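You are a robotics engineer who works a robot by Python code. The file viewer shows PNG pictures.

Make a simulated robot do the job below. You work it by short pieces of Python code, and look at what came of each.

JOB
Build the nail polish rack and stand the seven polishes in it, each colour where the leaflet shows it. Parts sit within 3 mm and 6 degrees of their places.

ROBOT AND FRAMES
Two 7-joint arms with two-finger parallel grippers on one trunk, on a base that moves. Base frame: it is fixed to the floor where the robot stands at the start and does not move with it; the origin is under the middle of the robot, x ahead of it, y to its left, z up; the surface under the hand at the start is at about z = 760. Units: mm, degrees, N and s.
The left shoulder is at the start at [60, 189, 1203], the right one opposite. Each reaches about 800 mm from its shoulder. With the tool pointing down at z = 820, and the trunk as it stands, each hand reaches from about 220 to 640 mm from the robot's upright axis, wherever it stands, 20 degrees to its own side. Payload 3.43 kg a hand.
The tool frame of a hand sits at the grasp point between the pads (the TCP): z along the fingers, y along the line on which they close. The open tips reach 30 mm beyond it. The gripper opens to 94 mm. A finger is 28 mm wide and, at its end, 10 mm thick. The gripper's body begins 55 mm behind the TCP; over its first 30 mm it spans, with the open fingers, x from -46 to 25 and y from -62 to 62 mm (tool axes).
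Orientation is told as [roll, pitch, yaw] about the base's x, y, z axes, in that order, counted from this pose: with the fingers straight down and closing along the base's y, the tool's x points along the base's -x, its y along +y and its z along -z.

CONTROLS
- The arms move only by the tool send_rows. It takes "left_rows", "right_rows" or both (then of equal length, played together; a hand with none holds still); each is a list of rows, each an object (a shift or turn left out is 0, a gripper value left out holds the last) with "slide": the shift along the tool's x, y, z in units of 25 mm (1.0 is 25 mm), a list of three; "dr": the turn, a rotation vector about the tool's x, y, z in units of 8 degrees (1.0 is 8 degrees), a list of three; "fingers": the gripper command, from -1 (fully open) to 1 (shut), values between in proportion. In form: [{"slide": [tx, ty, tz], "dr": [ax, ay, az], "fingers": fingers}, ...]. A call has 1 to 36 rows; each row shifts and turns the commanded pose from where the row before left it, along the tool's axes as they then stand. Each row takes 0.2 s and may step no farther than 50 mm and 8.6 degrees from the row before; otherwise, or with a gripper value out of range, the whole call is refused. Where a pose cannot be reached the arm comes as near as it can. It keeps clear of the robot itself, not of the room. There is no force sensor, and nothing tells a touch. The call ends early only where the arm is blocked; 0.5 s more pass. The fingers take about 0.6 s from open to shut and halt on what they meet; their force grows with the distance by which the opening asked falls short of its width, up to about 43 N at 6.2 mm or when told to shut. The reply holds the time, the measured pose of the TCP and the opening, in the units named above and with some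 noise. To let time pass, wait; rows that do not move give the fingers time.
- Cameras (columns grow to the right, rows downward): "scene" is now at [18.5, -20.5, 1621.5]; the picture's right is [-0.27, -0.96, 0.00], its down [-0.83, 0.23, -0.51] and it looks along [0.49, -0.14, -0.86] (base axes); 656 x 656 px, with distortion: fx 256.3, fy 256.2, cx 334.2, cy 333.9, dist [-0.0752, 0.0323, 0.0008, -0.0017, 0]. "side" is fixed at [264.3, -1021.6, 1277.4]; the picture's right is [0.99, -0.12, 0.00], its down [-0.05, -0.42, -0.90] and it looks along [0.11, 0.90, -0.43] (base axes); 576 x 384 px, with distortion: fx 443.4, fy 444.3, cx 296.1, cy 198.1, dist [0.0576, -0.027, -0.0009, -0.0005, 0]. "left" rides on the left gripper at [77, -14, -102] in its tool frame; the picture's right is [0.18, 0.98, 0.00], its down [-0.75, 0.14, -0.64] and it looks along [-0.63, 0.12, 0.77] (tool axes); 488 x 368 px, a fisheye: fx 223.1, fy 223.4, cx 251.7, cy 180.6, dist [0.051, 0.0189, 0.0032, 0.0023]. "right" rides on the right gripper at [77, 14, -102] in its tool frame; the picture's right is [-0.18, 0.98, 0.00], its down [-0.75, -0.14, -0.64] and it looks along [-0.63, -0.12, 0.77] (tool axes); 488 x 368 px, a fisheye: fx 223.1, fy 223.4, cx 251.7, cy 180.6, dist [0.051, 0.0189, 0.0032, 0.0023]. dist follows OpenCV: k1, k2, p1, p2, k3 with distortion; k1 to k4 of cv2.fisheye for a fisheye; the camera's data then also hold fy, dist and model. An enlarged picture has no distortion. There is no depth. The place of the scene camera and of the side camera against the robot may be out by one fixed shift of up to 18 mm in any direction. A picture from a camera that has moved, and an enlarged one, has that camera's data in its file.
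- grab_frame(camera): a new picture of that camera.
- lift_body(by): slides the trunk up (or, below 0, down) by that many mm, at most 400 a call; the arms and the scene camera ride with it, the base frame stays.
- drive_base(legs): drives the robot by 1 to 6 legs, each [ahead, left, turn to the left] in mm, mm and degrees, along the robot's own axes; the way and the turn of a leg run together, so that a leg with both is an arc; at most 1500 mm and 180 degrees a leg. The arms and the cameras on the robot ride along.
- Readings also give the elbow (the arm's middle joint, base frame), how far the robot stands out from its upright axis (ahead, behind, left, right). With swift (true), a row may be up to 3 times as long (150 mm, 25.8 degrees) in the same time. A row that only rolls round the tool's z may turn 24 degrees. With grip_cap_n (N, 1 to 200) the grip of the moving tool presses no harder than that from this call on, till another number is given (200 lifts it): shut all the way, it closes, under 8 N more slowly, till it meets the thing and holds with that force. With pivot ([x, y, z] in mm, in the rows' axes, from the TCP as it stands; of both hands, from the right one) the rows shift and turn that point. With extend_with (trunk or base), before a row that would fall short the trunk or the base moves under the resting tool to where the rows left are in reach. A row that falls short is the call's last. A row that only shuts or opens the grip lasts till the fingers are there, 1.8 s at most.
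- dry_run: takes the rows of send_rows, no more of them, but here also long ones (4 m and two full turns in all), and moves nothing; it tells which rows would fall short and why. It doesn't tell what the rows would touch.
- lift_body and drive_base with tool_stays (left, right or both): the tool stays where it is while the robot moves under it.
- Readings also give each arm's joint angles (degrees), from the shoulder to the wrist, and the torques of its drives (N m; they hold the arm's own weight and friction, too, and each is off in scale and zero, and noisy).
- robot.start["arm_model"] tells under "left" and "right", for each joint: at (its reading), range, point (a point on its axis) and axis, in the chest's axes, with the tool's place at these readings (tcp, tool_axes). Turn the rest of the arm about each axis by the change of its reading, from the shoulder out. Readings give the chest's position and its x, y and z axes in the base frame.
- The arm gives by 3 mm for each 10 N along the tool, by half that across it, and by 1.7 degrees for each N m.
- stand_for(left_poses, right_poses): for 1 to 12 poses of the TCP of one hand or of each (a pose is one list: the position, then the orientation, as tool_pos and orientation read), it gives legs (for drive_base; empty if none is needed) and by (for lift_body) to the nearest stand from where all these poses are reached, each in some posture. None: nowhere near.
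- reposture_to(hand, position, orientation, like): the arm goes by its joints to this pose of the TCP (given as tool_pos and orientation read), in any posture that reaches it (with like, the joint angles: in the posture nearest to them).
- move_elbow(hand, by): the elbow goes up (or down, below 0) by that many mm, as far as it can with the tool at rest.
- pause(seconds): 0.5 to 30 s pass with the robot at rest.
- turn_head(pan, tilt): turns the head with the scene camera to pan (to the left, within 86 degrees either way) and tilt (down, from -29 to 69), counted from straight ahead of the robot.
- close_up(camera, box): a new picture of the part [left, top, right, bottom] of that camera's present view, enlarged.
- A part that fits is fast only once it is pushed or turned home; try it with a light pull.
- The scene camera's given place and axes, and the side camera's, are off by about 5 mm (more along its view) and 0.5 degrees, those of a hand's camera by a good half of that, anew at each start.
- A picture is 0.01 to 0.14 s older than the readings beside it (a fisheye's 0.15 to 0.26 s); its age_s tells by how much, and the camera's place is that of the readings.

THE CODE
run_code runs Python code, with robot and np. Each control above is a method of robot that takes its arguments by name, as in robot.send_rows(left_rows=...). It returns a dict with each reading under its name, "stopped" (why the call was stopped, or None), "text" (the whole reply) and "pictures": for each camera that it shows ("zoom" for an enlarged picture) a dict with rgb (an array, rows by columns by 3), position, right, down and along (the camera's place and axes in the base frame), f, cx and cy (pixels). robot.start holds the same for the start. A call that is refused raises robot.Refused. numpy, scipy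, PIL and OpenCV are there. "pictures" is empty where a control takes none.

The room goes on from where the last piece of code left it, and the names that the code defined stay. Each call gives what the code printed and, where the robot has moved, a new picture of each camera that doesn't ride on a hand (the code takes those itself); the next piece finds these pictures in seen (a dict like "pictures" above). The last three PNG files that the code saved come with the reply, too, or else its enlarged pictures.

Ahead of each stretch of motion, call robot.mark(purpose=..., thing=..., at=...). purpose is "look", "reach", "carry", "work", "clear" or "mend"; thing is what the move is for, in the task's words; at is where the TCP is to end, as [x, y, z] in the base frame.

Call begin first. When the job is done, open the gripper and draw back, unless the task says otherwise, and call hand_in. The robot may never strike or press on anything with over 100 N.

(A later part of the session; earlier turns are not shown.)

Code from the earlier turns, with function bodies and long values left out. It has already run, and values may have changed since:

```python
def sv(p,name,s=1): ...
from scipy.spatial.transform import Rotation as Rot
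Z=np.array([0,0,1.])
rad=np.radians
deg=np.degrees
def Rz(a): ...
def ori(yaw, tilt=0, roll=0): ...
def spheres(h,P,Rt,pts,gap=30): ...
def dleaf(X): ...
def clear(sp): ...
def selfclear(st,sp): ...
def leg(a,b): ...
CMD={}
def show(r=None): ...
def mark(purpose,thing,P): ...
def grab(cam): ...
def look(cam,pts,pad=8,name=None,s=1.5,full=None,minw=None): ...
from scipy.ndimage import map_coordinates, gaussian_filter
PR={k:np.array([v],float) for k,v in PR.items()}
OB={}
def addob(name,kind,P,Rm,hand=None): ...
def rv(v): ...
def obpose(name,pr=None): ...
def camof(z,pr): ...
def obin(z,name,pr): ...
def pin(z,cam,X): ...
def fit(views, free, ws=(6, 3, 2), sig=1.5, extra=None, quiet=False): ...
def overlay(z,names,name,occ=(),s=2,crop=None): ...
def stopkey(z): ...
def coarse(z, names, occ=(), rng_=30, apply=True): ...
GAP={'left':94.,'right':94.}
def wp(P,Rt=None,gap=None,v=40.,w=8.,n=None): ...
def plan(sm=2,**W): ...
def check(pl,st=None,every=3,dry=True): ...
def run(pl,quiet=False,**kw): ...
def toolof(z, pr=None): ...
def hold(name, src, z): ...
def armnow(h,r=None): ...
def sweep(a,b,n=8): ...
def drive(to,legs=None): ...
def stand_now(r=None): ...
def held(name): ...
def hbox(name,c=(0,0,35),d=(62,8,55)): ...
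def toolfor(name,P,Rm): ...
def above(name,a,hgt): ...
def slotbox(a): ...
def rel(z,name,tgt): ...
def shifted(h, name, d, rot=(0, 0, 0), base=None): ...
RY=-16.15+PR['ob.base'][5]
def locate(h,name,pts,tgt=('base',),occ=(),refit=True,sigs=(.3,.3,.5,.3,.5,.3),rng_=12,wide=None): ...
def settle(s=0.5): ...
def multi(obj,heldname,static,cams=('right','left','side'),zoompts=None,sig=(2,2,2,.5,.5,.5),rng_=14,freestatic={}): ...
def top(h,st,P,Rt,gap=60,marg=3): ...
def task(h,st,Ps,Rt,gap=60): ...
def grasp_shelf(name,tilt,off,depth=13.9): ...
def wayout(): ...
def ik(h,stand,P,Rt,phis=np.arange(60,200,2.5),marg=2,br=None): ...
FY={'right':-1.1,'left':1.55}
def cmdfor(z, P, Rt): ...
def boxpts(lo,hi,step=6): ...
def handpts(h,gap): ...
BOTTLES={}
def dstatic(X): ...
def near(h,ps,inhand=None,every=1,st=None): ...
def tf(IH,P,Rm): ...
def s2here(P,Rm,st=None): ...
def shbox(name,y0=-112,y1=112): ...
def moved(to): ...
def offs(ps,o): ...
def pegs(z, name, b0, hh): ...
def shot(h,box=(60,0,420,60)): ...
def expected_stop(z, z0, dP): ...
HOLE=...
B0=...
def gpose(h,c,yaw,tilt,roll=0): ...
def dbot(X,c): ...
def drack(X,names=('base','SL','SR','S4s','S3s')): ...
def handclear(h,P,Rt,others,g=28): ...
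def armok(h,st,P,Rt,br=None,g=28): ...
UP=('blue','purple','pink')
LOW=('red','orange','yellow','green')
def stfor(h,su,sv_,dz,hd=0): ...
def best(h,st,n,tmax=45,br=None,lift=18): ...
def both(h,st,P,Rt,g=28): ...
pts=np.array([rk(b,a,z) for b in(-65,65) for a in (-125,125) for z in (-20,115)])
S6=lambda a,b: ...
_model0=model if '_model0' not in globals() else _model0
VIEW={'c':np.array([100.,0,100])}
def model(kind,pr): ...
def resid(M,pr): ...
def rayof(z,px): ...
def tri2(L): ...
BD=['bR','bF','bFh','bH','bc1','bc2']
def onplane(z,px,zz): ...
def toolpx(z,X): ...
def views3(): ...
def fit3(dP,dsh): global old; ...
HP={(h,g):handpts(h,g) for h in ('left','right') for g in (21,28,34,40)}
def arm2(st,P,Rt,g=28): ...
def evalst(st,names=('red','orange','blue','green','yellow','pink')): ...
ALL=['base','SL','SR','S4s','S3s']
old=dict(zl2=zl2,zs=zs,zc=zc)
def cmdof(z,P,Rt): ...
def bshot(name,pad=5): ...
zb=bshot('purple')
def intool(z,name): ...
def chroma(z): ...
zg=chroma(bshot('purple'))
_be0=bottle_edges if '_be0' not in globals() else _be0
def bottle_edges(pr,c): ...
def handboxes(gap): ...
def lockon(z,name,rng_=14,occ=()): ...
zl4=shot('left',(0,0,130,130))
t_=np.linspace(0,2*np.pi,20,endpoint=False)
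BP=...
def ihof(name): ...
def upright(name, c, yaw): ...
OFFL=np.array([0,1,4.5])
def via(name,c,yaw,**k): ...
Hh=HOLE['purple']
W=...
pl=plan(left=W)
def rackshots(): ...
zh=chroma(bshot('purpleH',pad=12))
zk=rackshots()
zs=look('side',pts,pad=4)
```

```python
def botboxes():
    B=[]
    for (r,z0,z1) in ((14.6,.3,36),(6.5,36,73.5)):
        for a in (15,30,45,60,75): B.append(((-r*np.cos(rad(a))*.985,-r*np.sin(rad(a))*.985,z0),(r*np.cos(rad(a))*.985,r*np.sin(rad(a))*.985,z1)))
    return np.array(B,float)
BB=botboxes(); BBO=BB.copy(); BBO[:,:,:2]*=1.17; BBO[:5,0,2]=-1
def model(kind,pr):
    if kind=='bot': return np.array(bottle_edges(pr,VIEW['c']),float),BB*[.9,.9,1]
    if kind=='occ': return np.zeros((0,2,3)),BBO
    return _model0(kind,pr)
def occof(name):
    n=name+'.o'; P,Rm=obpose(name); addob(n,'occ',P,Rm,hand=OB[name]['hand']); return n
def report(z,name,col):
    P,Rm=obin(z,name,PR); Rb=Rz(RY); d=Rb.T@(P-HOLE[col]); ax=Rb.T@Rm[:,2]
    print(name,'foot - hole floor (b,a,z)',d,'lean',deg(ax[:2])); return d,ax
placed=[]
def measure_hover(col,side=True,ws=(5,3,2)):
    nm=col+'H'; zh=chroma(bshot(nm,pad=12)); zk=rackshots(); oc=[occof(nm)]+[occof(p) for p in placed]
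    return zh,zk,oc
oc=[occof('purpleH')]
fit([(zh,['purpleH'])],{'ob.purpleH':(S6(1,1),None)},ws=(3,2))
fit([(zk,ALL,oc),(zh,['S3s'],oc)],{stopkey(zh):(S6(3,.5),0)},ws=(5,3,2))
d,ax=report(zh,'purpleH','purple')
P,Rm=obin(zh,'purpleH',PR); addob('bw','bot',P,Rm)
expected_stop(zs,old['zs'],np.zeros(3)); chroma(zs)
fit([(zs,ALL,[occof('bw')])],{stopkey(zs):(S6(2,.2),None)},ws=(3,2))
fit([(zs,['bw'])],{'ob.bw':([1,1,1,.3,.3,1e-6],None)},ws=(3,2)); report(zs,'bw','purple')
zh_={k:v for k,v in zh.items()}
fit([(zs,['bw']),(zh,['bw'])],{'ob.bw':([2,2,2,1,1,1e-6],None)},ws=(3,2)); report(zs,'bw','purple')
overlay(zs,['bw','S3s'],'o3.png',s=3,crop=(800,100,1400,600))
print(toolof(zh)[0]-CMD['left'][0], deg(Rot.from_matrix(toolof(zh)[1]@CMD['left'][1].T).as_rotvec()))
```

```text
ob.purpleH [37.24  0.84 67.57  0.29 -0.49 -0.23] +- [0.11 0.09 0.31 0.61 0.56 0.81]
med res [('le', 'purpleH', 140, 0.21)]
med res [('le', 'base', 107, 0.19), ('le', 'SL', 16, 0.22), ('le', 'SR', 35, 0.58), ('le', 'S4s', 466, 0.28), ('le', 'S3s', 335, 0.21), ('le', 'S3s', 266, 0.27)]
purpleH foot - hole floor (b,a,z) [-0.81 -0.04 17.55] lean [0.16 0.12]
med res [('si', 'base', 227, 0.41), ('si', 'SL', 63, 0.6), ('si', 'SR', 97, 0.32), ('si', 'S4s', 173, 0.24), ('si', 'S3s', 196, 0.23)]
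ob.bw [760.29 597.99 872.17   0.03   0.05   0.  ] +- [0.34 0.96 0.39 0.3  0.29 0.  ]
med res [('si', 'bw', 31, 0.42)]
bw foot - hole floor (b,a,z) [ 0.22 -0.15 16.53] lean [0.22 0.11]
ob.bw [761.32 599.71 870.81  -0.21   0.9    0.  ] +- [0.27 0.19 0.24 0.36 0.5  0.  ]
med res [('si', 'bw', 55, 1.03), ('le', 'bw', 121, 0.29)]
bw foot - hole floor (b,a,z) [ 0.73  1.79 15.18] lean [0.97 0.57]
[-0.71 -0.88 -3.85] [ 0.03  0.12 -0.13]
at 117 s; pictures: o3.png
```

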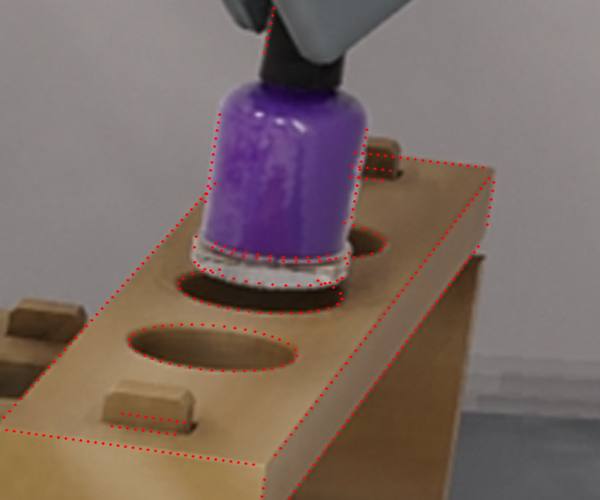

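```python
def avgzoom(cam,X,pad,n=4):
    f=grab(cam); zz=[look(cam,X,pad=pad,full=f) for _ in range(n)]; z=zz[0]
    z['rgb']=np.mean([a['rgb'].astype(float) for a in zz],0).round().astype(np.uint8); return z
X=np.array([HOLE['purple']+[x,y,z] for x in(-35,35) for y in(-20,20) for z in(-10,95)])
zs2=avgzoom('side',X,2); print(zs2['f'],zs2['rgb'].shape)
P,Rm=obin(zh,'purpleH',PR); addob('bw','bot',P,Rm)
zs2['tools']={}
overlay(zs2,['bw','S3s'],'o3.png',s=2.4,crop=(380,250,1050,950))
sv(np.ascontiguousarray(zs2['rgb'][104:396,158:438]),'o2.png',2.4)
```

```text
4286.3 (384, 576, 3)
at 117 s; pictures: o3.png, o2.png
```

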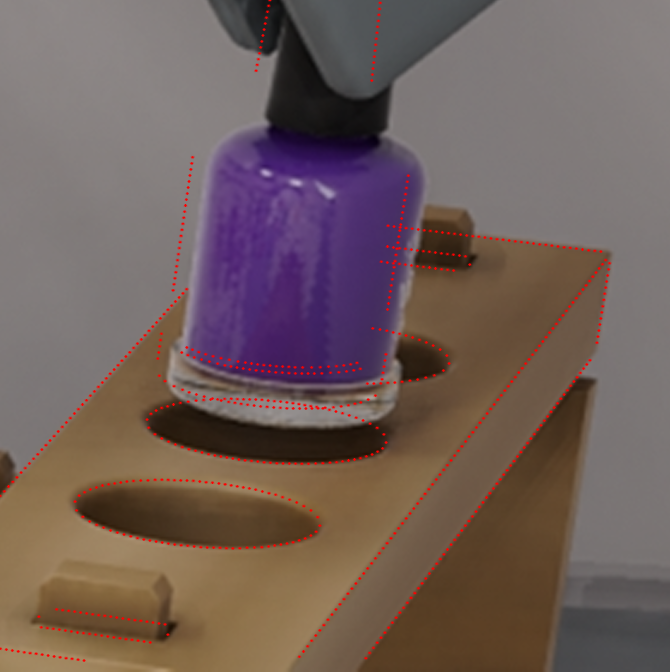

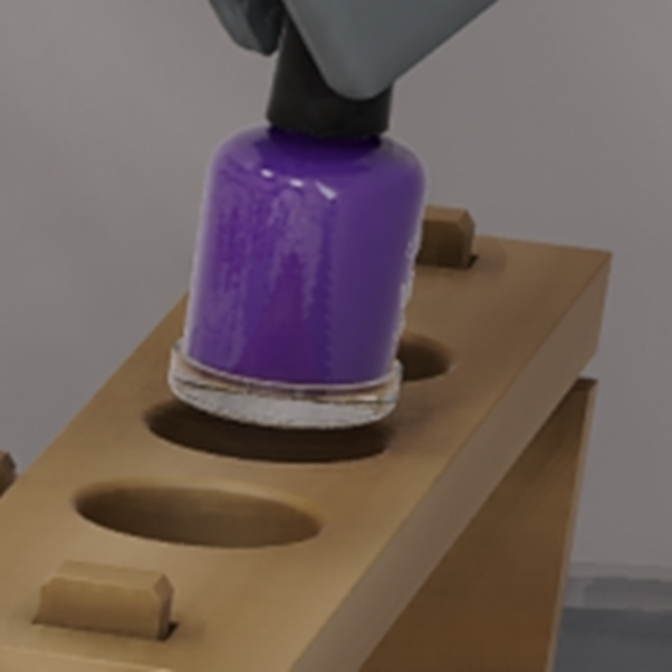

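```python
chroma(zs2)
zs2['mask']=[[(240,0),(400,0),(400,104),(318,148),(300,148),(285,112),(268,130),(240,104)]]
fit([(zs2,['S3s','SL','SR'],[occof('bw')])],{stopkey(zs2):(S6(2,.1),None)},ws=(3,2))
k=1.02
Pc=camof(zh,PR)[0]; P,Rm=obin(zh,'purpleH',PR); addob('bw','bot',Pc+(P-Pc)*k,Rm)
DIM0={n:PR[n].copy() for n in BD+['bFt']}
for n in DIM0: PR[n]=DIM0[n]*k
fr={'ob.bw':([3,3,3,1,1,1e-6],None)}; fr.update({n:([.6],None) for n in DIM0})
selS=lambda n,i: i<31 or i in (55,56)
fit([(zs2,['bw'],(),selS),(zh,['bw'])],fr,ws=(4,3,2)); report(zs2,'bw','purple')
overlay(zs2,['bw','S3s'],'o3.png',s=2.4,crop=(380,250,1050,950)); overlay(zh,['bw','S3s'],'o1.png',s=2)
```

```text
med res [('si', 'S3s', 249, 0.38), ('si', 'SL', 83, 0.32), ('si', 'SR', 24, 0.38)]
ob.bw [762.28 600.29 870.23   0.13  -0.23   0.  ] +- [0.21 0.15 0.17 0.3  0.43 0.  ]
bR [14.66] +- [0.08]
bF [15.51] +- [0.16]
bFh [5.89] +- [0.19]
bH [76.] +- [0.21]
bc1 [8.12] +- [0.14]
bc2 [6.56] +- [0.22]
bFt [5.28] +- [0.14]
med res [('si', 'bw', 63, 0.65), ('le', 'bw', 148, 0.19)]
bw foot - hole floor (b,a,z) [ 1.49  2.62 14.59] lean [-0.02 -0.07]
at 117 s; pictures: o3.png, o1.png
```

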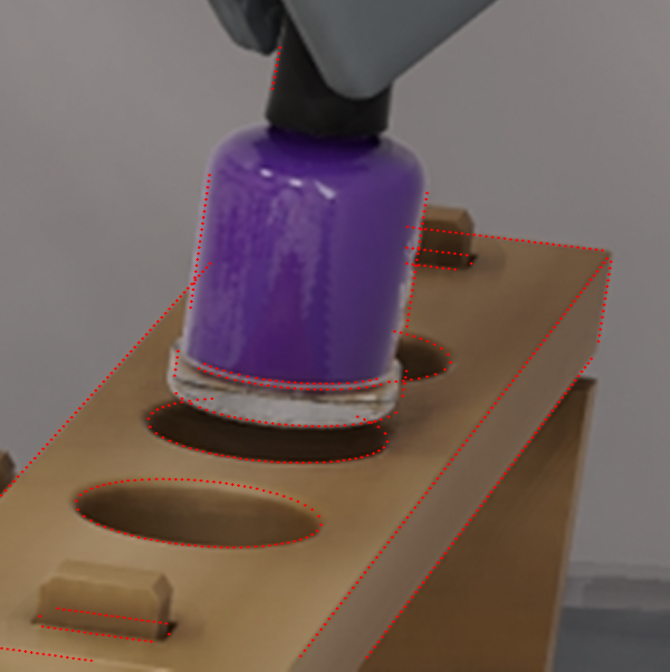

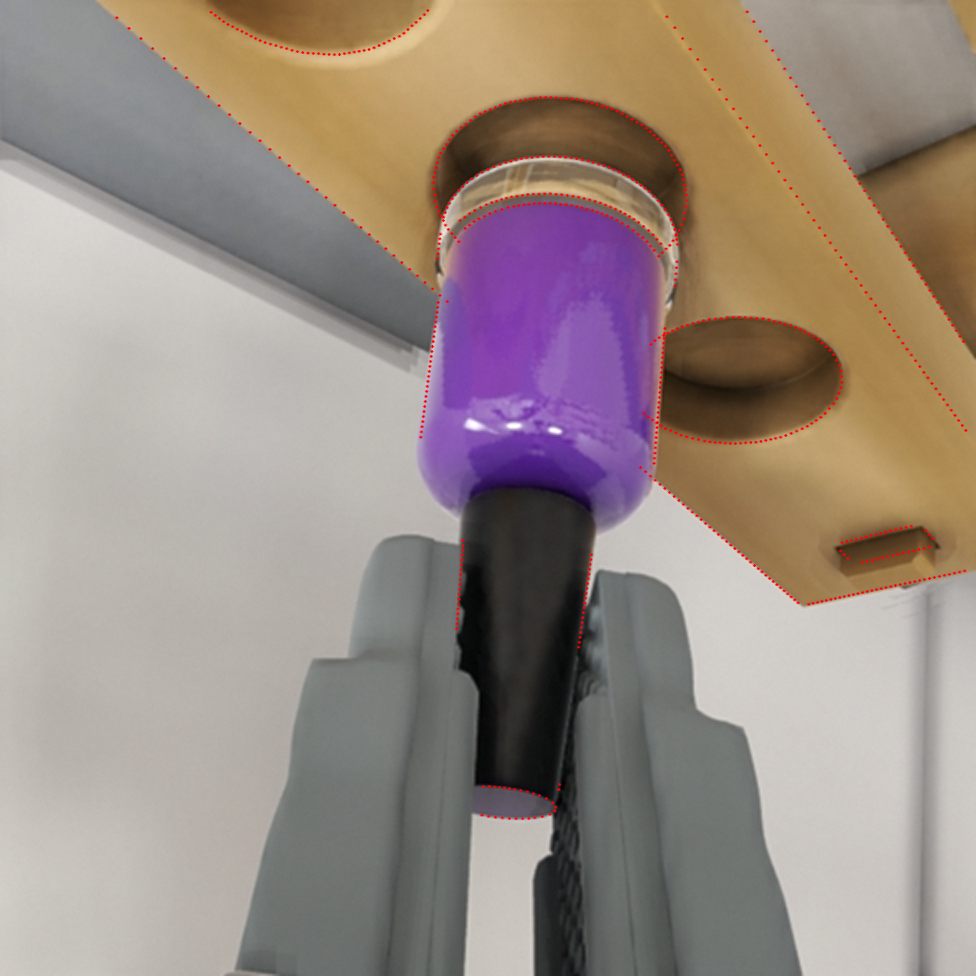

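```python
X=np.array([HOLE['purple']+[x,y,z] for x in(-35,35) for y in(-75,75) for z in(-10,60)])
zc2=avgzoom('scene',X,1); zc2['tools']={}; chroma(zc2)
expected_stop(zc2,old['zc'],np.array([0,0,-5.7])); PR[stopkey(zc2)][:]=PR[stopkey(old['zc'])]
print(coarse(zc2,['S3s'],[occof('bw')],rng_=16))
fit([(zc2,['S3s'],[occof('bw')])],{stopkey(zc2):(S6(2,.1),None)},ws=(4,3,2))
overlay(zc2,['bw','S3s'],'o3.png',s=1.6)
```

```text
((np.float64(108.58644884999732), 0, 0), array([0., 0., 0.]))
med res [('sc', 'S3s', 403, 0.27)]
at 117 s; pictures: o3.png
```

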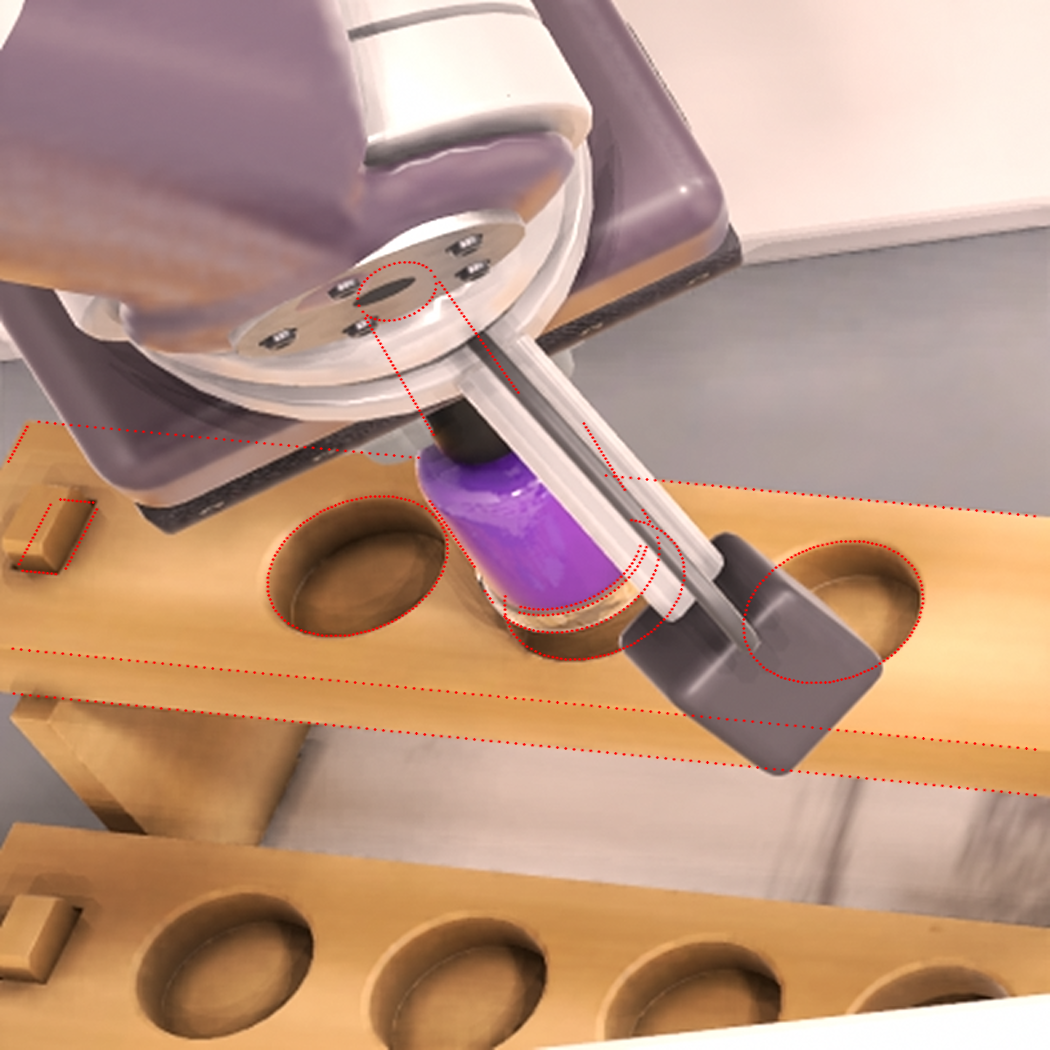

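```python
def prof(z,X0,X1,w=7):
    cam=camof(z,PR); T=np.linspace(0,1,15)[:,None]; p=pin(z,cam,X0*(1-T)+X1*T)[0]; d=p[-1]-p[0]; d/=np.linalg.norm(d); n=np.array([-d[1],d[0]]); n*=np.sign(n[0]) if abs(n[0])>.5 else np.sign(n[1])
    s=np.arange(-w,w+.1,1.); Q=p[:,None]+s[None,:,None]*n
    return np.stack([map_coordinates(z['rgb'][...,k].astype(float),[Q[...,1],Q[...,0]],order=1).mean(0) for k in range(3)])
P,Rm=obpose('bw'); cam=camof(zs2,PR); e=np.cross(P-cam[0],Z); e/=np.linalg.norm(e); f_=np.cross(Z,e)
pxmm=np.linalg.norm(pin(zs2,cam,np.array([P+e]))[0]-pin(zs2,cam,np.array([P]))[0]); print('px/mm',pxmm,'e in rack',Rz(RY).T@e)
for nm,r,z0,z1 in (('cap',8.05,41,44),('body hi',14.66,27,31),('body lo',14.66,9,20),('foot',15.51,1.5,4)):
    for s in (-1,1): print(nm,s); print(np.round(prof(zs2,P+s*r*e+Z*z0,P+s*r*e+Z*z1)[1:]).astype(int))
print('foot bottom'); print(np.round(prof(zs2,P-15.3*f_-3*e,P-15.3*f_+3*e)[1:]).astype(int))
Hc=HOLE['pink']+Z*10
for s in (-1,1): print('hole',s); print(np.round(prof(zs2,Hc+s*16.39*e-f_*2,Hc+s*16.39*e+f_*2)[:2]).astype(int))
```

```text
px/mm 3.073975588760151 e in rack [0.99 0.16 0.  ]
cap -1
[[128 127 127 127 128 126 108  76  49  39  34  31  29  28  27]
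 [126 126 126 126 127 125 107  75  48  37  33  30  28  27  26]]
cap 1
[[ 29  25  24  25  28  36  58  92 117 122 121 120 120 120 120]
 [ 29  26  24  25  28  36  58  92 116 122 121 120 120 120 120]]
body hi -1
[[127 127 127 127 128 133 132 120 105  90  78  72  68  66  65]
 [127 126 127 127 131 142 149 146 140 132 128 126 126 126 126]]
body hi 1
[[ 52  55  61  69  81  98 111 109 103 102 103 103 103 102 102]
 [ 99 100 101 103 108 117 119 106  94  90  90  90  90  90  90]]
body lo -1
[[114 113 112 110 111 122 134 129 115  99  86  76  70  64  60]
 [106 104 102  99 102 121 142 148 142 134 127 124 122 120 120]]
body lo 1
[[ 63  74  90 104 112 109  97  86  82  82  81  81  80  80  80]
 [ 98 103 112 118 116 103  82  65  59  58  57  57  56  56  56]]
foot -1
[[ 89  89  87  93 119 145 147 137 131 126 120 116 113 110 107]
 [ 61  61  61  71 103 135 140 129 122 116 110 107 105 104 103]]
foot 1
[[115 121 124 125 114  84  64  65  69  70  71  73  74  74  74]
 [103 109 113 115 103  71  48  48  51  52  53  54  55  55  55]]
foot bottom
[[140 140 141 141 138 135 132 110  68  31  22  24  25  26  26]
 [139 139 139 139 136 131 125 102  58  22  14  16  17  17  17]]
hole -1
[[144 144 144 141 135 125 112  97  82  75  69  63  60  59  58]
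 [117 117 116 114 108  98  86  72  59  53  48  44  41  41  39]]
hole 1
[[ 85  87  89  92  96 102 108 116 123 126 127 127 127 128 128]
 [ 58  59  60  63  67  72  79  87  93  97  98  98  98  98  98]]
at 117 s; pictures: none, as the robot has not moved
```

```python
P0=np.array([-0.81,-0.04,17.55]); s_=0.85; Pb=HOLE['purple']+Rz(RY)@(P0+s_*np.array([2.3,2.66,-2.96]))
fw=Rz(27)[:,0]
addob('bw','bot',Pb,rv(0.8*np.cross(Z,fw)))
fr={'ob.bw':([.15,.15,.15,.25,.25,1e-6],None)}; fr.update({n:([.6],None) for n in DIM0})
fit([(zh,['bw'])],fr,ws=(3,2)); d,ax=report(zs2,'bw','purple')
hold('purpleH','bw',zh); print(intool(zh,'purpleH'))
def goto_hole(z,nm,col,zz,gain=1.):
    # command that stands the held bottle upright over its hole, foot zz above the hole's floor
    P,Rm=obin(z,nm,PR); Rb=Rz(RY); rot=Rb.T@deg(np.cross(Rm[:,2],Z))
    return shifted('left',nm,Rb.T@(HOLE[col]+Z*zz-P),rot*gain)
Pn,Rn=goto_hole(zh,'purpleH','purple',11.2); print(Pn-CMD['left'][0])
mark('carry','purple polish',Pn-Z*11)
c0=CMD['left'][0].copy(); zh0=zh
run(plan(sm=0,left=[wp(Pn+Z*1.2,Rn,n=1),wp(Pn,n=1)]),quiet=True); settle(); show()
zh=chroma(bshot('purpleH',pad=12)); zk=rackshots(); expected_stop(zh,zh0,Pn-c0); oc=[occof('purpleH')]
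fit([(zk,ALL,oc),(zh,['S3s'],oc)],{stopkey(zh):(S6(3,.8),None)},ws=(8,5,3,2))
fit([(zh,['purpleH'])],{'ob.purpleH':(S6(.5,.2),None)},ws=(3,2))
report(zh,'purpleH','purple'); overlay(zh,['purpleH','S3s'],'o1.png',s=2)
X=np.array([HOLE['purple']+[x,y,z] for x in(-35,35) for y in(-20,20) for z in(-10,95)])
zs3=avgzoom('side',X,2); sv(np.ascontiguousarray(zs3['rgb'][104:396,158:438]),'o2.png',3)
```

```text
ob.bw [761.82 599.99 870.62   0.02  -0.1    0.  ] +- [0.12 0.1  0.13 0.17 0.21 0.  ]
bR [14.75] +- [0.09]
bF [15.52] +- [0.13]
bFh [5.82] +- [0.19]
bH [75.55] +- [0.17]
bc1 [8.06] +- [0.15]
bc2 [6.65] +- [0.21]
bFt [5.17] +- [0.14]
med res [('le', 'bw', 144, 0.24)]
bw foot - hole floor (b,a,z) [ 1.12  2.2  14.98] lean [0.49 0.5 ]
purpleH in hand [36.4   1.12 71.38] [ -9.52  36.17 -25.65]
(array([-1.86,  2.1 , 20.74]), array([-0.6 ,  0.02, -0.8 ]))
[-2.54 -2.26 -3.95]
["left joints allow a turn about the tool's z of: [280.0, -120.0]"]
t 118.5 stopped None stand [ 194.8  336.9    6.5 -114.2]
  left [749.1 589.6 946.3] gap 14.7 j [-6.1, 24.7, 26.5, 91.2, -76.7, 16.4, 97.6] phi 142.4  err [-0.3 -1.  -3.3] rot [-0.37  0.21 -0.11]
  right [571.7 -50.9 925.5] gap 63.0 j [60.7, 31.8, 7.6, 115.7, -126.9, -45.1, 35.4] phi 155.1  err [ 1.7 -0.9  0.5] rot [-0.24 -0.1   0.11]
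med res [('le', 'base', 124, 0.22), ('le', 'SL', 20, 0.46), ('le', 'SR', 45, 0.7), ('le', 'S4s', 468, 0.36), ('le', 'S3s', 320, 0.2), ('le', 'S3s', 310, 0.25)]
ob.purpleH [36.38  1.11 71.46  0.02 -0.03 -0.01] +- [0.08 0.08 0.23 0.15 0.19 0.17]
med res [('le', 'purpleH', 140, 0.21)]
purpleH foot - hole floor (b,a,z) [ 0.33 -0.48 11.36] lean [-0.2   0.39]
at 119 s; pictures: scene, side, o1.png, o2.png
```

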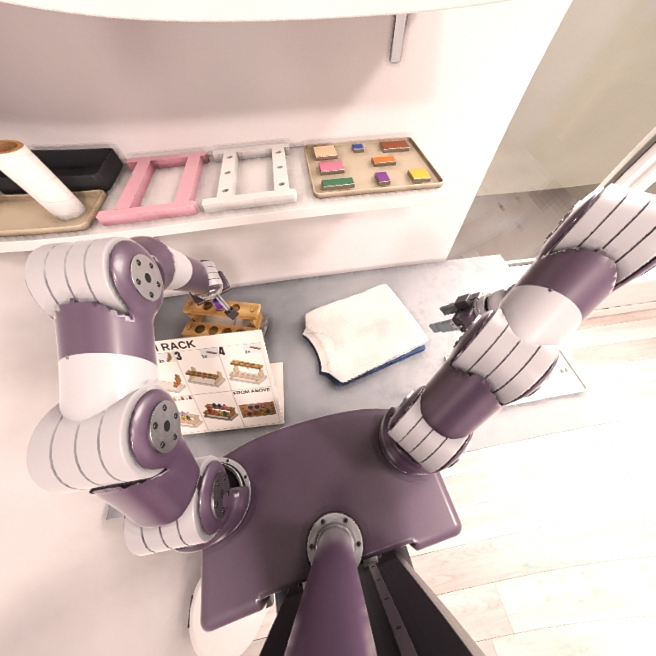

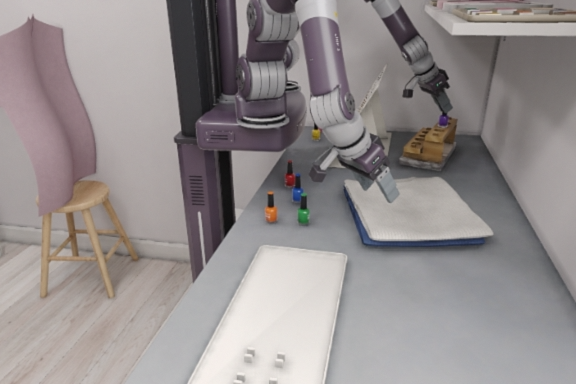

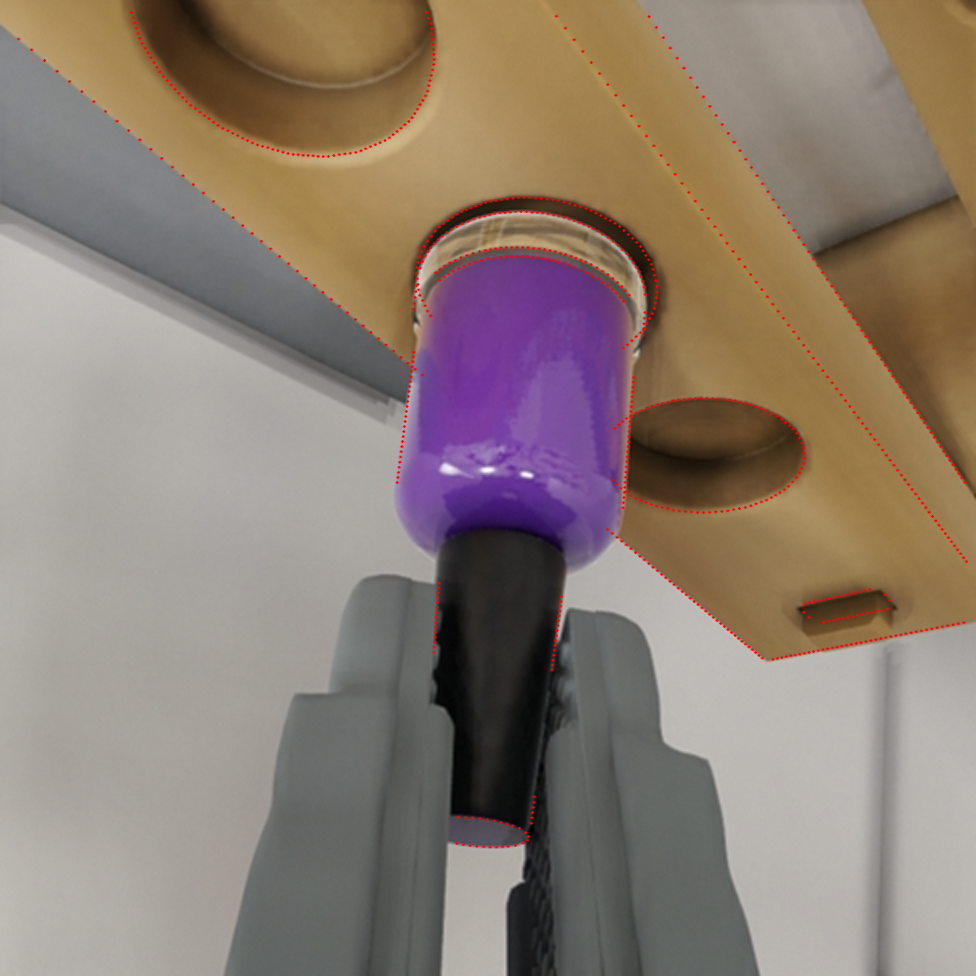

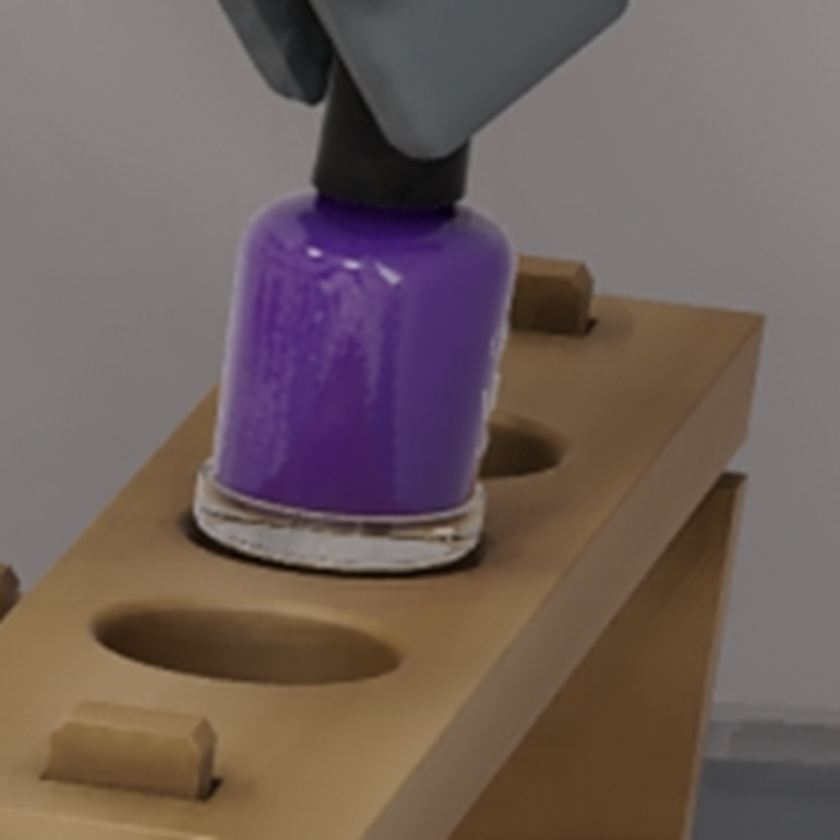

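```python
def wallz(z,px,c,r=16.3):
    P,d=rayof(z,px); a=d[:2]@d[:2]; o=P[:2]-c[:2]; b=o@d[:2]; t=(-b+np.sqrt(b*b-a*(o@o-r*r)))/a; return (P+t*d)[2]-c[2]-10
for px in ((335,87),(280,79),(390,75)): print(wallz(zh,np.array(px)/2,HOLE['pink']))
print(wallz(zh,np.array((705,458))/2,HOLE['blue']),wallz(zh,np.array((322,156))/2,HOLE['pink']))
```

```text
-9.964370205833575
-9.983361312996863
-9.51035364285076
-10.599578253327763 0.16825316760264286
at 119 s; pictures: none, as the robot has not moved
```

```python
Pn,Rn=goto_hole(zh,'purpleH','purple',-0.8,gain=0); c0=CMD['left'][0].copy(); zh0=zh
mark('carry','purple polish',Pn)
run(plan(sm=0,left=[wp([Pn[0],Pn[1],c0[2]-1.5],Rn,n=1),wp(Pn,n=3)]),quiet=True); settle(); show()
zh=chroma(bshot('purpleH',pad=12)); zk=rackshots(); expected_stop(zh,zh0,Pn-c0+Z*.5); oc=[occof('purpleH')]
fit([(zk,ALL,oc),(zh,['S3s'],oc)],{stopkey(zh):(S6(3,.8),None)},ws=(8,5,3,2))
selI=lambda n,i: i<4 or 31<=i<55
fit([(zh,['purpleH'],['S3s'],selI)],{'ob.purpleH':(S6(.5,.4),None)},ws=(3,2))
report(zh,'purpleH','purple'); overlay(zh,['purpleH','S3s'],'o1.png',s=2)
zs3=avgzoom('side',X,2); sv(np.ascontiguousarray(zs3['rgb'][104:396,158:438]),'o2.png',3)
```

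```text
["left joints allow a turn about the tool's z of: [290.0, -120.0]"]
t 120.1 stopped None stand [ 194.8  337.     6.5 -114.2]
  left [749.5 591.1 936.3] gap 14.7 j [-6.0, 24.5, 29.9, 89.0, -80.0, 16.2, 101.1] phi 143.4  err [ 0.3 -0.1 -1.1] rot [-0.3   0.24 -0.05]
  right [571.7 -50.9 925.5] gap 63.0 j [60.7, 31.8, 7.6, 115.7, -126.9, -45.1, 35.4] phi 155.1  err [ 1.7 -0.9  0.5] rot [-0.24 -0.1   0.11]
med res [('le', 'base', 212, 0.21), ('le', 'SL', 21, 0.48), ('le', 'SR', 49, 0.71), ('le', 'S4s', 476, 0.36), ('le', 'S3s', 320, 0.21), ('le', 'S3s', 290, 0.27)]
ob.purpleH [36.39  1.11 71.44  0.01 -0.08 -0.01] +- [0.3  0.13 0.35 0.28 0.36 0.34]
med res [('le', 'purpleH', 65, 0.32)]
purpleH foot - hole floor (b,a,z) [-0.27  0.62  0.95] lean [-0.3  0.3]
at 120 s; pictures: scene, side, o1.png, o2.png
```

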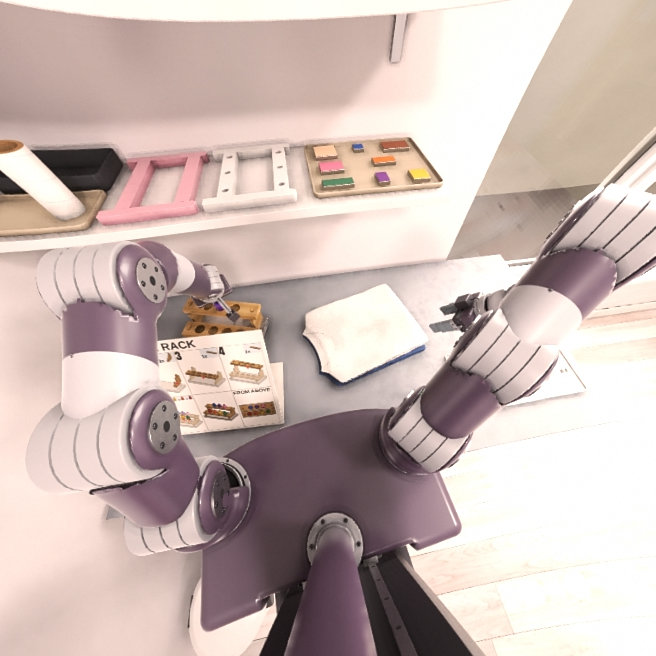

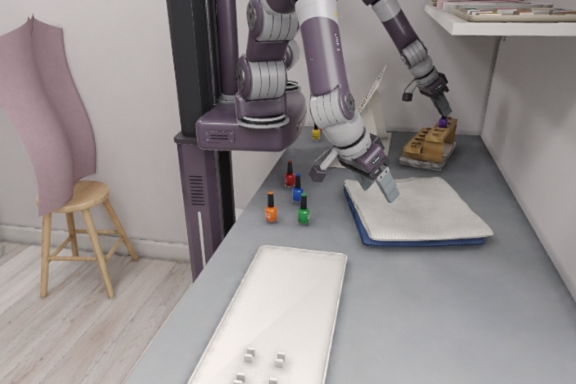

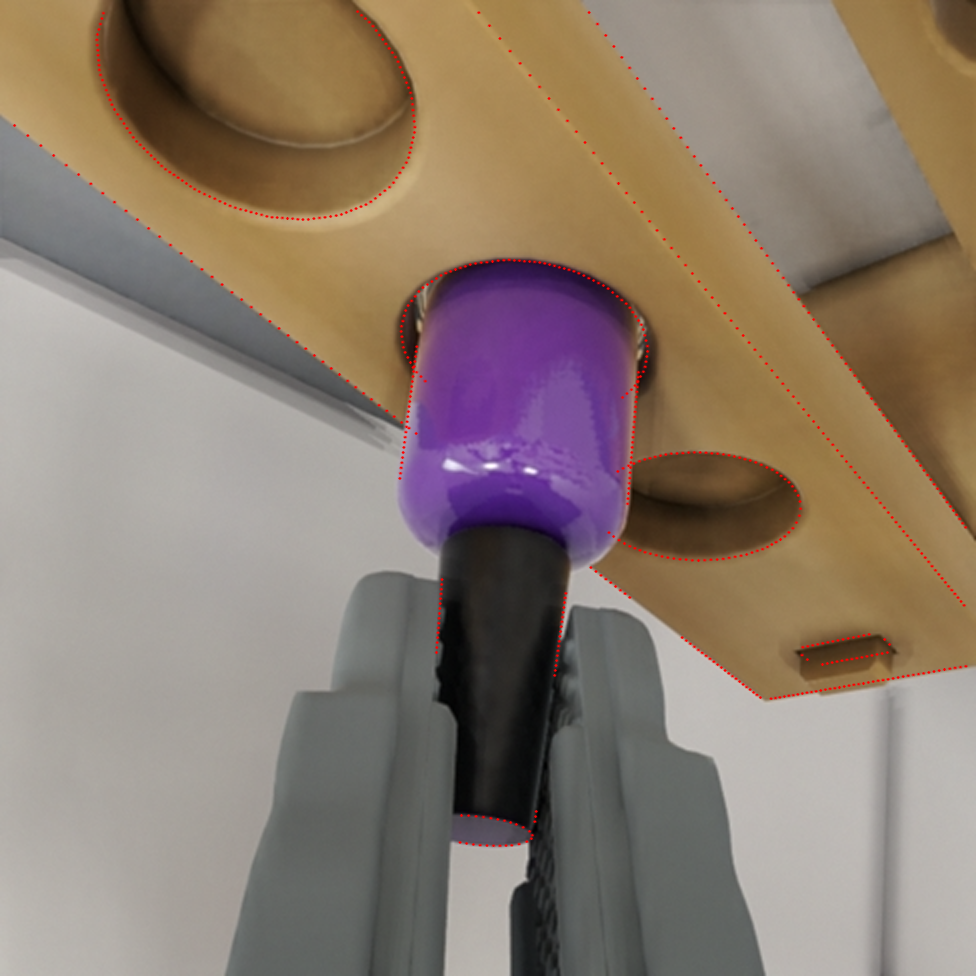

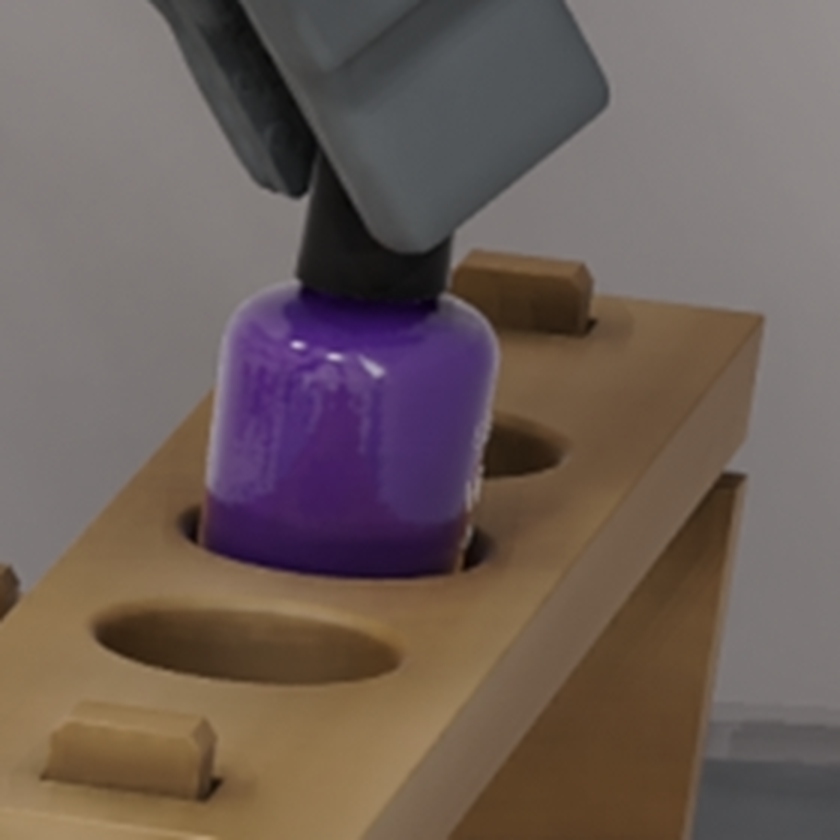

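```python
P,Rm=obin(zh,'purpleH',PR); addob('purple','bot',P,np.eye(3)); placed=['purple']
BOTTLES.clear(); BOTTLES['purple']=P.copy()
for k in ('red','blue','green','orange','yellow','pink'): BOTTLES[k]=B0[k].copy()
S1=(40,255,-15,-70)
def release(gap=28,up=.8):
    P,Rt=CMD['left']; return [(P+Z*up,Rt,gap),(P+Z*up,Rt,gap)]
def after(pa,fn):
    s1,s2=dict(CMD),dict(GAP); CMD['left']=pa[-1][:2]; GAP['left']=pa[-1][2]
    try: pb=fn()
    finally: CMD.update(s1); GAP.update(s2)
    return {'left':pa+pb['left']}
P,Rt=CMD['left']; Pex=np.array([535.,325,905])
pl=after(release(30,1.2),lambda:plan(left=[wp(P-Rt[:,2]*32+Z*6,n=2),wp((712,520,972),ori(32,38),n=2.2),wp((672,390,965),ori(44,39),gap=40,n=3.8),wp((610,335,935),ori(55,40),n=2.5),wp(Pex,ori(64,41),n=2.5)]))
near('left',offs(pl['left'],-OFFL)); check(pl,every=30)
```

```text
0 [749 590 934] hand purple 1 lf 57 wl 234 | phi 122-147 j [ -6 -94  17 116] sh [58, 43] lf [62, 62] wl 134 self 193
1 [749 590 934] hand purple 1 lf 57 wl 234 | phi 122-147 j [ -6 -94  17 116] sh [58, 43] lf [62, 62] wl 134 self 193
2 [747 589 938] hand purple 3 lf 55 wl 235 | phi 122-147 j [ -7 -94  17 116] sh [55, 43] lf [61, 61] wl 136 self 194
3 [741 586 949] hand purple 4 lf 48 wl 238 | phi 120-145 j [ -7 -85  17 107] sh [47, 45] lf [55, 55] wl 142 self 185
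4 [732 575 961] hand purple 10 lf 40 wl 250 | phi 120-145 j [ -9 -84  18 108] sh [42, 42] lf [46, 46] wl 151 self 186
5 [723 553 966] hand purple 25 lf 33 wl 273 | phi 120-145 j [-13 -82  21 111] sh [43, 43] lf [40, 40] wl 159 self 184
6 [714 524 967] hand purple 47 lf 28 wl 304 | phi 120-145 j [-18 -78  25 114] sh [49, 49] lf [35, 35] wl 168 self 180
7 [704 492 966] hand SR 63 lf 30 wl 338 | phi 120-145 j [-24 -74  30 117] sh [55, 55] lf [33, 33] wl 177 self 179
8 [693 457 964] hand S3s 68 lf 36 wl 375 | phi 120-145 j [-29 -70  35 120] sh [62, 62] lf [44, 44] wl 186 self 181
9 [683 423 962] hand S3s 81 lf 29 wl 408 | phi 122-145 j [-35 -65  40 123] sh [68, 68] lf [36, 36] wl 196 self 187
10 [668 392 958] hand S3s 100 lf 43 wl 438 | phi 130-142 j [-40 -59  46 124] sh [79, 79] lf [44, 44] wl 209 self 180
11 [647 367 948] hand S3s 119 lf 49 wl 463 | phi 137-142 j [-45 -55  51 128] sh [97, 97] lf [49, 49] wl 229 self 176
12 [622 346 936] hand S3s 142 lf 55 wl 484 | phi 145-145 j [-50 -52  54 135] sh [119, 119] lf [54, 54] wl 254 self 151
13 [595 333 924] hand S3s 165 lf 56 wl 498 | NO IK
14 [565 328 912] hand blue 151 lf 55 wl 503 | NO IK
15 [543 325 904] hand blue 131 lf 58 wl 507 | NO IK
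16 [535 324 900] hand blue 124 lf 59 wl 508 | NO IK
rows 17
0  | l [749 591 939] phi 120-147 j1,5,7 [ -6 -57  77] sh [54, 53, 41] lf 63 wl 134 dk 147 self 142 | arms 254
16  | left NONE
left hand would fall short: row 14, 15, 16 (row 14: joint 6 at its end (1 is at the shoulder); short by 4.0 mm and 1.0 degrees; another posture of the arm reaches the last pose; with extend_with the robot looks for a place from which the rows are in reach)
at 120 s; pictures: scene, side
```

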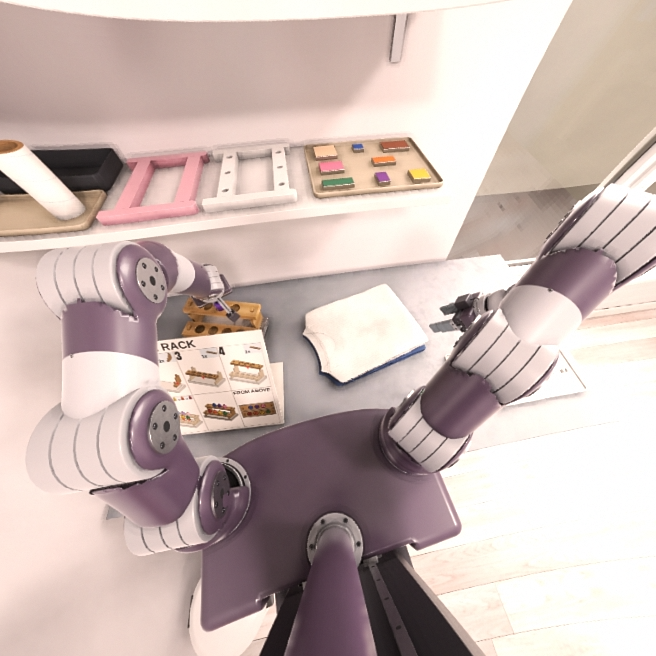

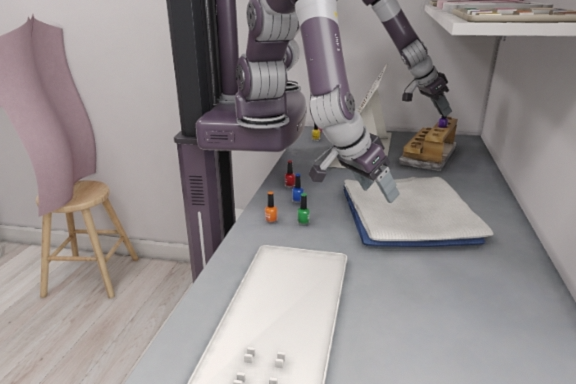

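```python
def tab(st,n,where,yaws,t,lift=0):
    for y in yaws:
        c=(B0 if where=='pick' else HOLE)[n]; P,Rt=gpose('left',c+Z*lift,y,t)
        X=HP['left',34 if where=='pick' else 21]@Rt.T+P
        oth=[B0[k] for k in B0 if k!=n] if where=='pick' else [HOLE[k] for k in UP+LOW[:LOW.index(n)] if k!=n] if n in LOW else [HOLE['purple']]
        print(n,where,t,y,'bot %d lf %d'%(min(dbot(X,o) for o in oth),dleaf(X).min()),both('left',st,P,Rt))
tab(S1,'blue','pick',range(-110,51,20),39)
tab(S1,'blue','place',(-15,0,10),39,15)
tab(S1,'pink','pick',(20,40,60,80,100),37)
tab(S1,'pink','place',(-15,10,30),37,15)
```

```text
blue pick 39 -110 bot 28 lf 97  | 1 phi 162-187 j[-10 104  40 168] sh 268/200 lf 97/97 wl 388 sf 118 | -1 phi 162-187 j[-10 -76 -40 -12] sh 268/200 lf 97/97 wl 388 sf 118
blue pick 39 -90 bot 34 lf 114  | 1 phi 170-197 j[-13 133  49 159] sh 297/207 lf 118/118 wl 388 sf 89 | -1 phi 170-197 j[-13 -47 -49 -21] sh 297/207 lf 118/118 wl 388 sf 89
blue pick 39 -70 bot 29 lf 157  | 1 phi 195-195 j[-21 154  52 169] sh 268/268 lf 159/159 wl 388 sf 45 | -1 phi 175-197 j[-21 -26 -54 -12] sh 330/258 lf 159/159 wl 388 sf 45
blue pick 39 -50 bot 37 lf 178  | 1 none | -1 phi 177-197 j[-35   0 -56   0] sh 364/308 lf 183/183 wl 388 sf 11
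blue pick 39 -30 bot 30 lf 196  | 1 phi 195-195 j[ -48 -154   52 -170] sh 353/353 lf 201/201 wl 388 sf -8 | -1 phi 175-197 j[-48  25 -54  12] sh 396/348 lf 201/201 wl 388 sf -8
blue pick 39 -10 bot 33 lf 217  | 1 phi 170-197 j[ -56 -133   49 -160] sh 412/371 lf 221/221 wl 388 sf -12 | -1 phi 170-197 j[-56  47 -49  20] sh 412/371 lf 221/221 wl 388 sf -12
blue pick 39 10 bot 52 lf 230  | 1 phi 160-187 j[ -59 -105   40 -168] sh 419/385 lf 231/231 wl 388 sf 0 | -1 phi 160-187 j[-59  75 -40  12] sh 419/385 lf 231/231 wl 388 sf 0
blue pick 39 30 bot 43 lf 229  | 1 phi 152-172 j[-59 -68  41 169] sh 405/388 lf 233/233 wl 388 sf 29 | -1 phi 152-177 j[-59 107 -40  -4] sh 405/381 lf 233/233 wl 388 sf 29
blue pick 39 50 bot 20 lf 232  | 1 phi 160-167 j[-56 -48  46 165] sh 378/367 lf 237/237 wl 388 sf 69 | -1 phi 142-167 j[-56 132 -46 -15] sh 387/367 lf 237/237 wl 388 sf 69
blue place 39 -15 bot 13 lf 46  | 1 phi 107-122 j[ 43  46  36 -76] sh 50/50 lf 50/50 wl 124 sf 205 | -1 phi 107-122 j[  43 -134  -36  104] sh 50/50 lf 50/50 wl 124 sf 205
blue place 39 0 bot 8 lf 48  | 1 phi 110-127 j[ 39  44  22 -61] sh 52/52 lf 50/50 wl 129 sf 200 | -1 phi 110-127 j[  39 -136  -22  119] sh 52/52 lf 50/50 wl 129 sf 200
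blue place 39 10 bot 6 lf 52  | 1 phi 110-130 j[ 37  33  14 -41] sh 51/51 lf 56/56 wl 125 sf 201 | -1 phi 120-130 j[  37 -147  -14  139] sh 51/51 lf 56/56 wl 125 sf 201
pink pick 37 20 bot 43 lf 75  | 1 phi 155-172 j[  96  109   34 -168] sh 435/424 lf 78/78 wl 31 sf 163 | -1 phi 155-177 j[ 96 -64 -36   4] sh 435/420 lf 78/78 wl 31 sf 185
pink pick 37 40 bot 30 lf 70  | 1 phi 160-170 j[  90  135   29 -168] sh 421/410 lf 73/73 wl 47 sf 121 | -1 phi 160-185 j[ 90 -32 -41  -4] sh 421/392 lf 73/73 wl 47 sf 181
pink pick 37 60 bot 31 lf 69  | 1 none | -1 phi 162-190 j[ 82  -5 -47  -2] sh 395/348 lf 71/71 wl 55 sf 163
pink pick 37 80 bot 35 lf 67  | 1 phi 162-167 j[  72 -148   26  169] sh 359/351 lf 68/68 wl 61 sf 96 | -1 phi 162-187 j[ 72  20 -44   4] sh 359/309 lf 68/68 wl 61 sf 166
pink pick 37 100 bot 35 lf 55  | 1 phi 157-172 j[  65 -121   33  169] sh 324/298 lf 63/63 wl 60 sf 142 | -1 phi 157-182 j[ 65  48 -39   3] sh 324/278 lf 63/63 wl 60 sf 184
pink place 37 -15 bot 16 lf 24  | 1 phi 112-135 j[ 34  58  24 -84] sh 55/55 lf 28/28 wl 150 sf 196 | -1 phi 112-135 j[  34 -122  -24   96] sh 55/55 lf 28/28 wl 150 sf 196
pink place 37 10 bot 14 lf 30  | 1 phi 115-137 j[ 28  18   6 -20] sh 56/56 lf 34/34 wl 151 sf 190 | -1 none
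pink place 37 30 bot 11 lf 51  | 1 phi 115-137 j[ 22 -61  15  78] sh 48/48 lf 58/58 wl 144 sf 200 | -1 phi 115-137 j[  22  119  -15 -102] sh 48/48 lf 58/58 wl 144 sf 200
at 120 s; pictures: none, as the robot has not moved
```

```python
def one(h,st,P,Rt,br=-1,g=28):
    sol=ik(h,st,P,Rt,marg=2,br=br)
    if not sol: return 'none'
    sp=spheres(h,P,Rt,sol[-1][2],g); c=clear(sp); c0=clear(spheres(h,P,Rt,sol[0][2],g))
    return 'phi %d-%d j%s sh %d lf %d/%d sf %d'%(sol[0][0],sol[-1][0],np.round(sol[-1][1][[4,5,6]]).astype(int),c['shelf'],c0['leaf'],c['leaf'],selfclear(st,sp))
sts=[(40,255,-15,-115),(40,255,-15,-70)]
for n,ys in (('red',(-100,-80,40,60,80)),('orange',(-40,0,20,40)),('green',(0,30)),('yellow',(90,110))):
    for y in ys: print(n,'pick',y,' | '.join(one('left',st,*gpose('left',B0[n],y,23)) for st in sts))
    for y in (60,72): print(n,'PLACE',y,' | '.join(one('left',st,*gpose('left',HOLE[n]+Z*l,y,23)) for st in sts for l in (8,)))
```

```text
red pick -100 phi 170-192 j[-54 -28 -27] sh 253 lf 110/110 sf 41 | phi 170-197 j[-47 -31 -35] sh 231 lf 110/110 sf 47
red pick -80 phi 175-197 j[-33 -36 -25] sh 263 lf 132/132 sf 26 | phi 177-197 j[-33 -36 -25] sh 263 lf 132/132 sf 29
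red pick 40 phi 160-185 j[ 92 -22  13] sh 360 lf 164/164 sf 25 | phi 165-192 j[ 74 -23  32] sh 344 lf 164/164 sf 13
red pick 60 phi 155-180 j[121 -23   0] sh 349 lf 170/170 sf 36 | phi 160-187 j[103 -20  19] sh 331 lf 170/170 sf 41
red pick 80 phi 150-175 j[144 -27  -8] sh 332 lf 165/165 sf 49 | phi 157-182 j[133 -21   5] sh 316 lf 165/165 sf 53
red PLACE 60 phi 110-117 j[ 159  -47 -127] sh 57 lf 63/75 sf 206 | phi 110-120 j[ 158  -44 -126] sh 54 lf 63/79 sf 205
red PLACE 72 phi 100-112 j[ 157  -56 -115] sh 55 lf 45/73 sf 209 | phi 105-115 j[ 157  -53 -114] sh 52 lf 57/78 sf 210
orange pick -40 phi 142-167 j[ 59 -14 -28] sh 385 lf 311/311 sf 21 | phi 147-172 j[ 44 -17 -14] sh 378 lf 328/328 sf 40
orange pick 0 phi 135-160 j[121 -26 -48] sh 404 lf 311/311 sf 45 | phi 140-162 j[117 -25 -43] sh 401 lf 334/334 sf 39
orange pick 20 phi 127-152 j[140 -37 -49] sh 405 lf 311/311 sf 69 | phi 132-157 j[136 -34 -43] sh 400 lf 334/334 sf 62
orange pick 40 phi 120-147 j[151 -47 -42] sh 397 lf 311/311 sf 80 | phi 125-152 j[149 -42 -38] sh 392 lf 334/334 sf 71
orange PLACE 60 phi 107-125 j[ 155  -41 -118] sh 57 lf 54/73 sf 203 | phi 112-127 j[ 154  -39 -116] sh 54 lf 62/73 sf 200
orange PLACE 72 phi 105-120 j[ 154  -50 -107] sh 53 lf 53/79 sf 203 | phi 110-125 j[ 152  -46 -104] sh 47 lf 63/79 sf 207
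green pick 0 phi 130-155 j[124 -26 -63] sh 344 lf 311/311 sf 100 | phi 135-160 j[115 -23 -53] sh 339 lf 320/320 sf 111
green pick 30 phi 120-147 j[144 -41 -54] sh 337 lf 311/311 sf 132 | phi 125-152 j[140 -37 -49] sh 333 lf 325/332 sf 121
green PLACE 60 phi 112-132 j[ 149  -38 -103] sh 67 lf 49/49 sf 193 | phi 117-137 j[145 -34 -98] sh 62 lf 49/49 sf 196
green PLACE 72 phi 110-130 j[149 -45 -92] sh 58 lf 55/56 sf 199 | phi 115-135 j[146 -41 -88] sh 52 lf 56/56 sf 202
yellow pick 90 phi 157-182 j[ 39 -25   4] sh 301 lf 66/66 sf 139 | phi 162-190 j[ 31 -31  13] sh 277 lf 66/66 sf 139
yellow pick 110 phi 150-177 j[ 72 -22  -6] sh 282 lf 63/63 sf 163 | phi 157-182 j[ 61 -24   6] sh 270 lf 63/63 sf 163
yellow PLACE 60 phi 110-130 j[ 151  -38 -110] sh 61 lf 54/61 sf 200 | phi 115-135 j[ 148  -34 -105] sh 55 lf 60/61 sf 204
yellow PLACE 72 phi 107-125 j[ 152  -47 -100] sh 55 lf 55/68 sf 198 | phi 112-130 j[150 -43 -96] sh 49 lf 63/68 sf 202
at 120 s; pictures: none, as the robot has not moved
```

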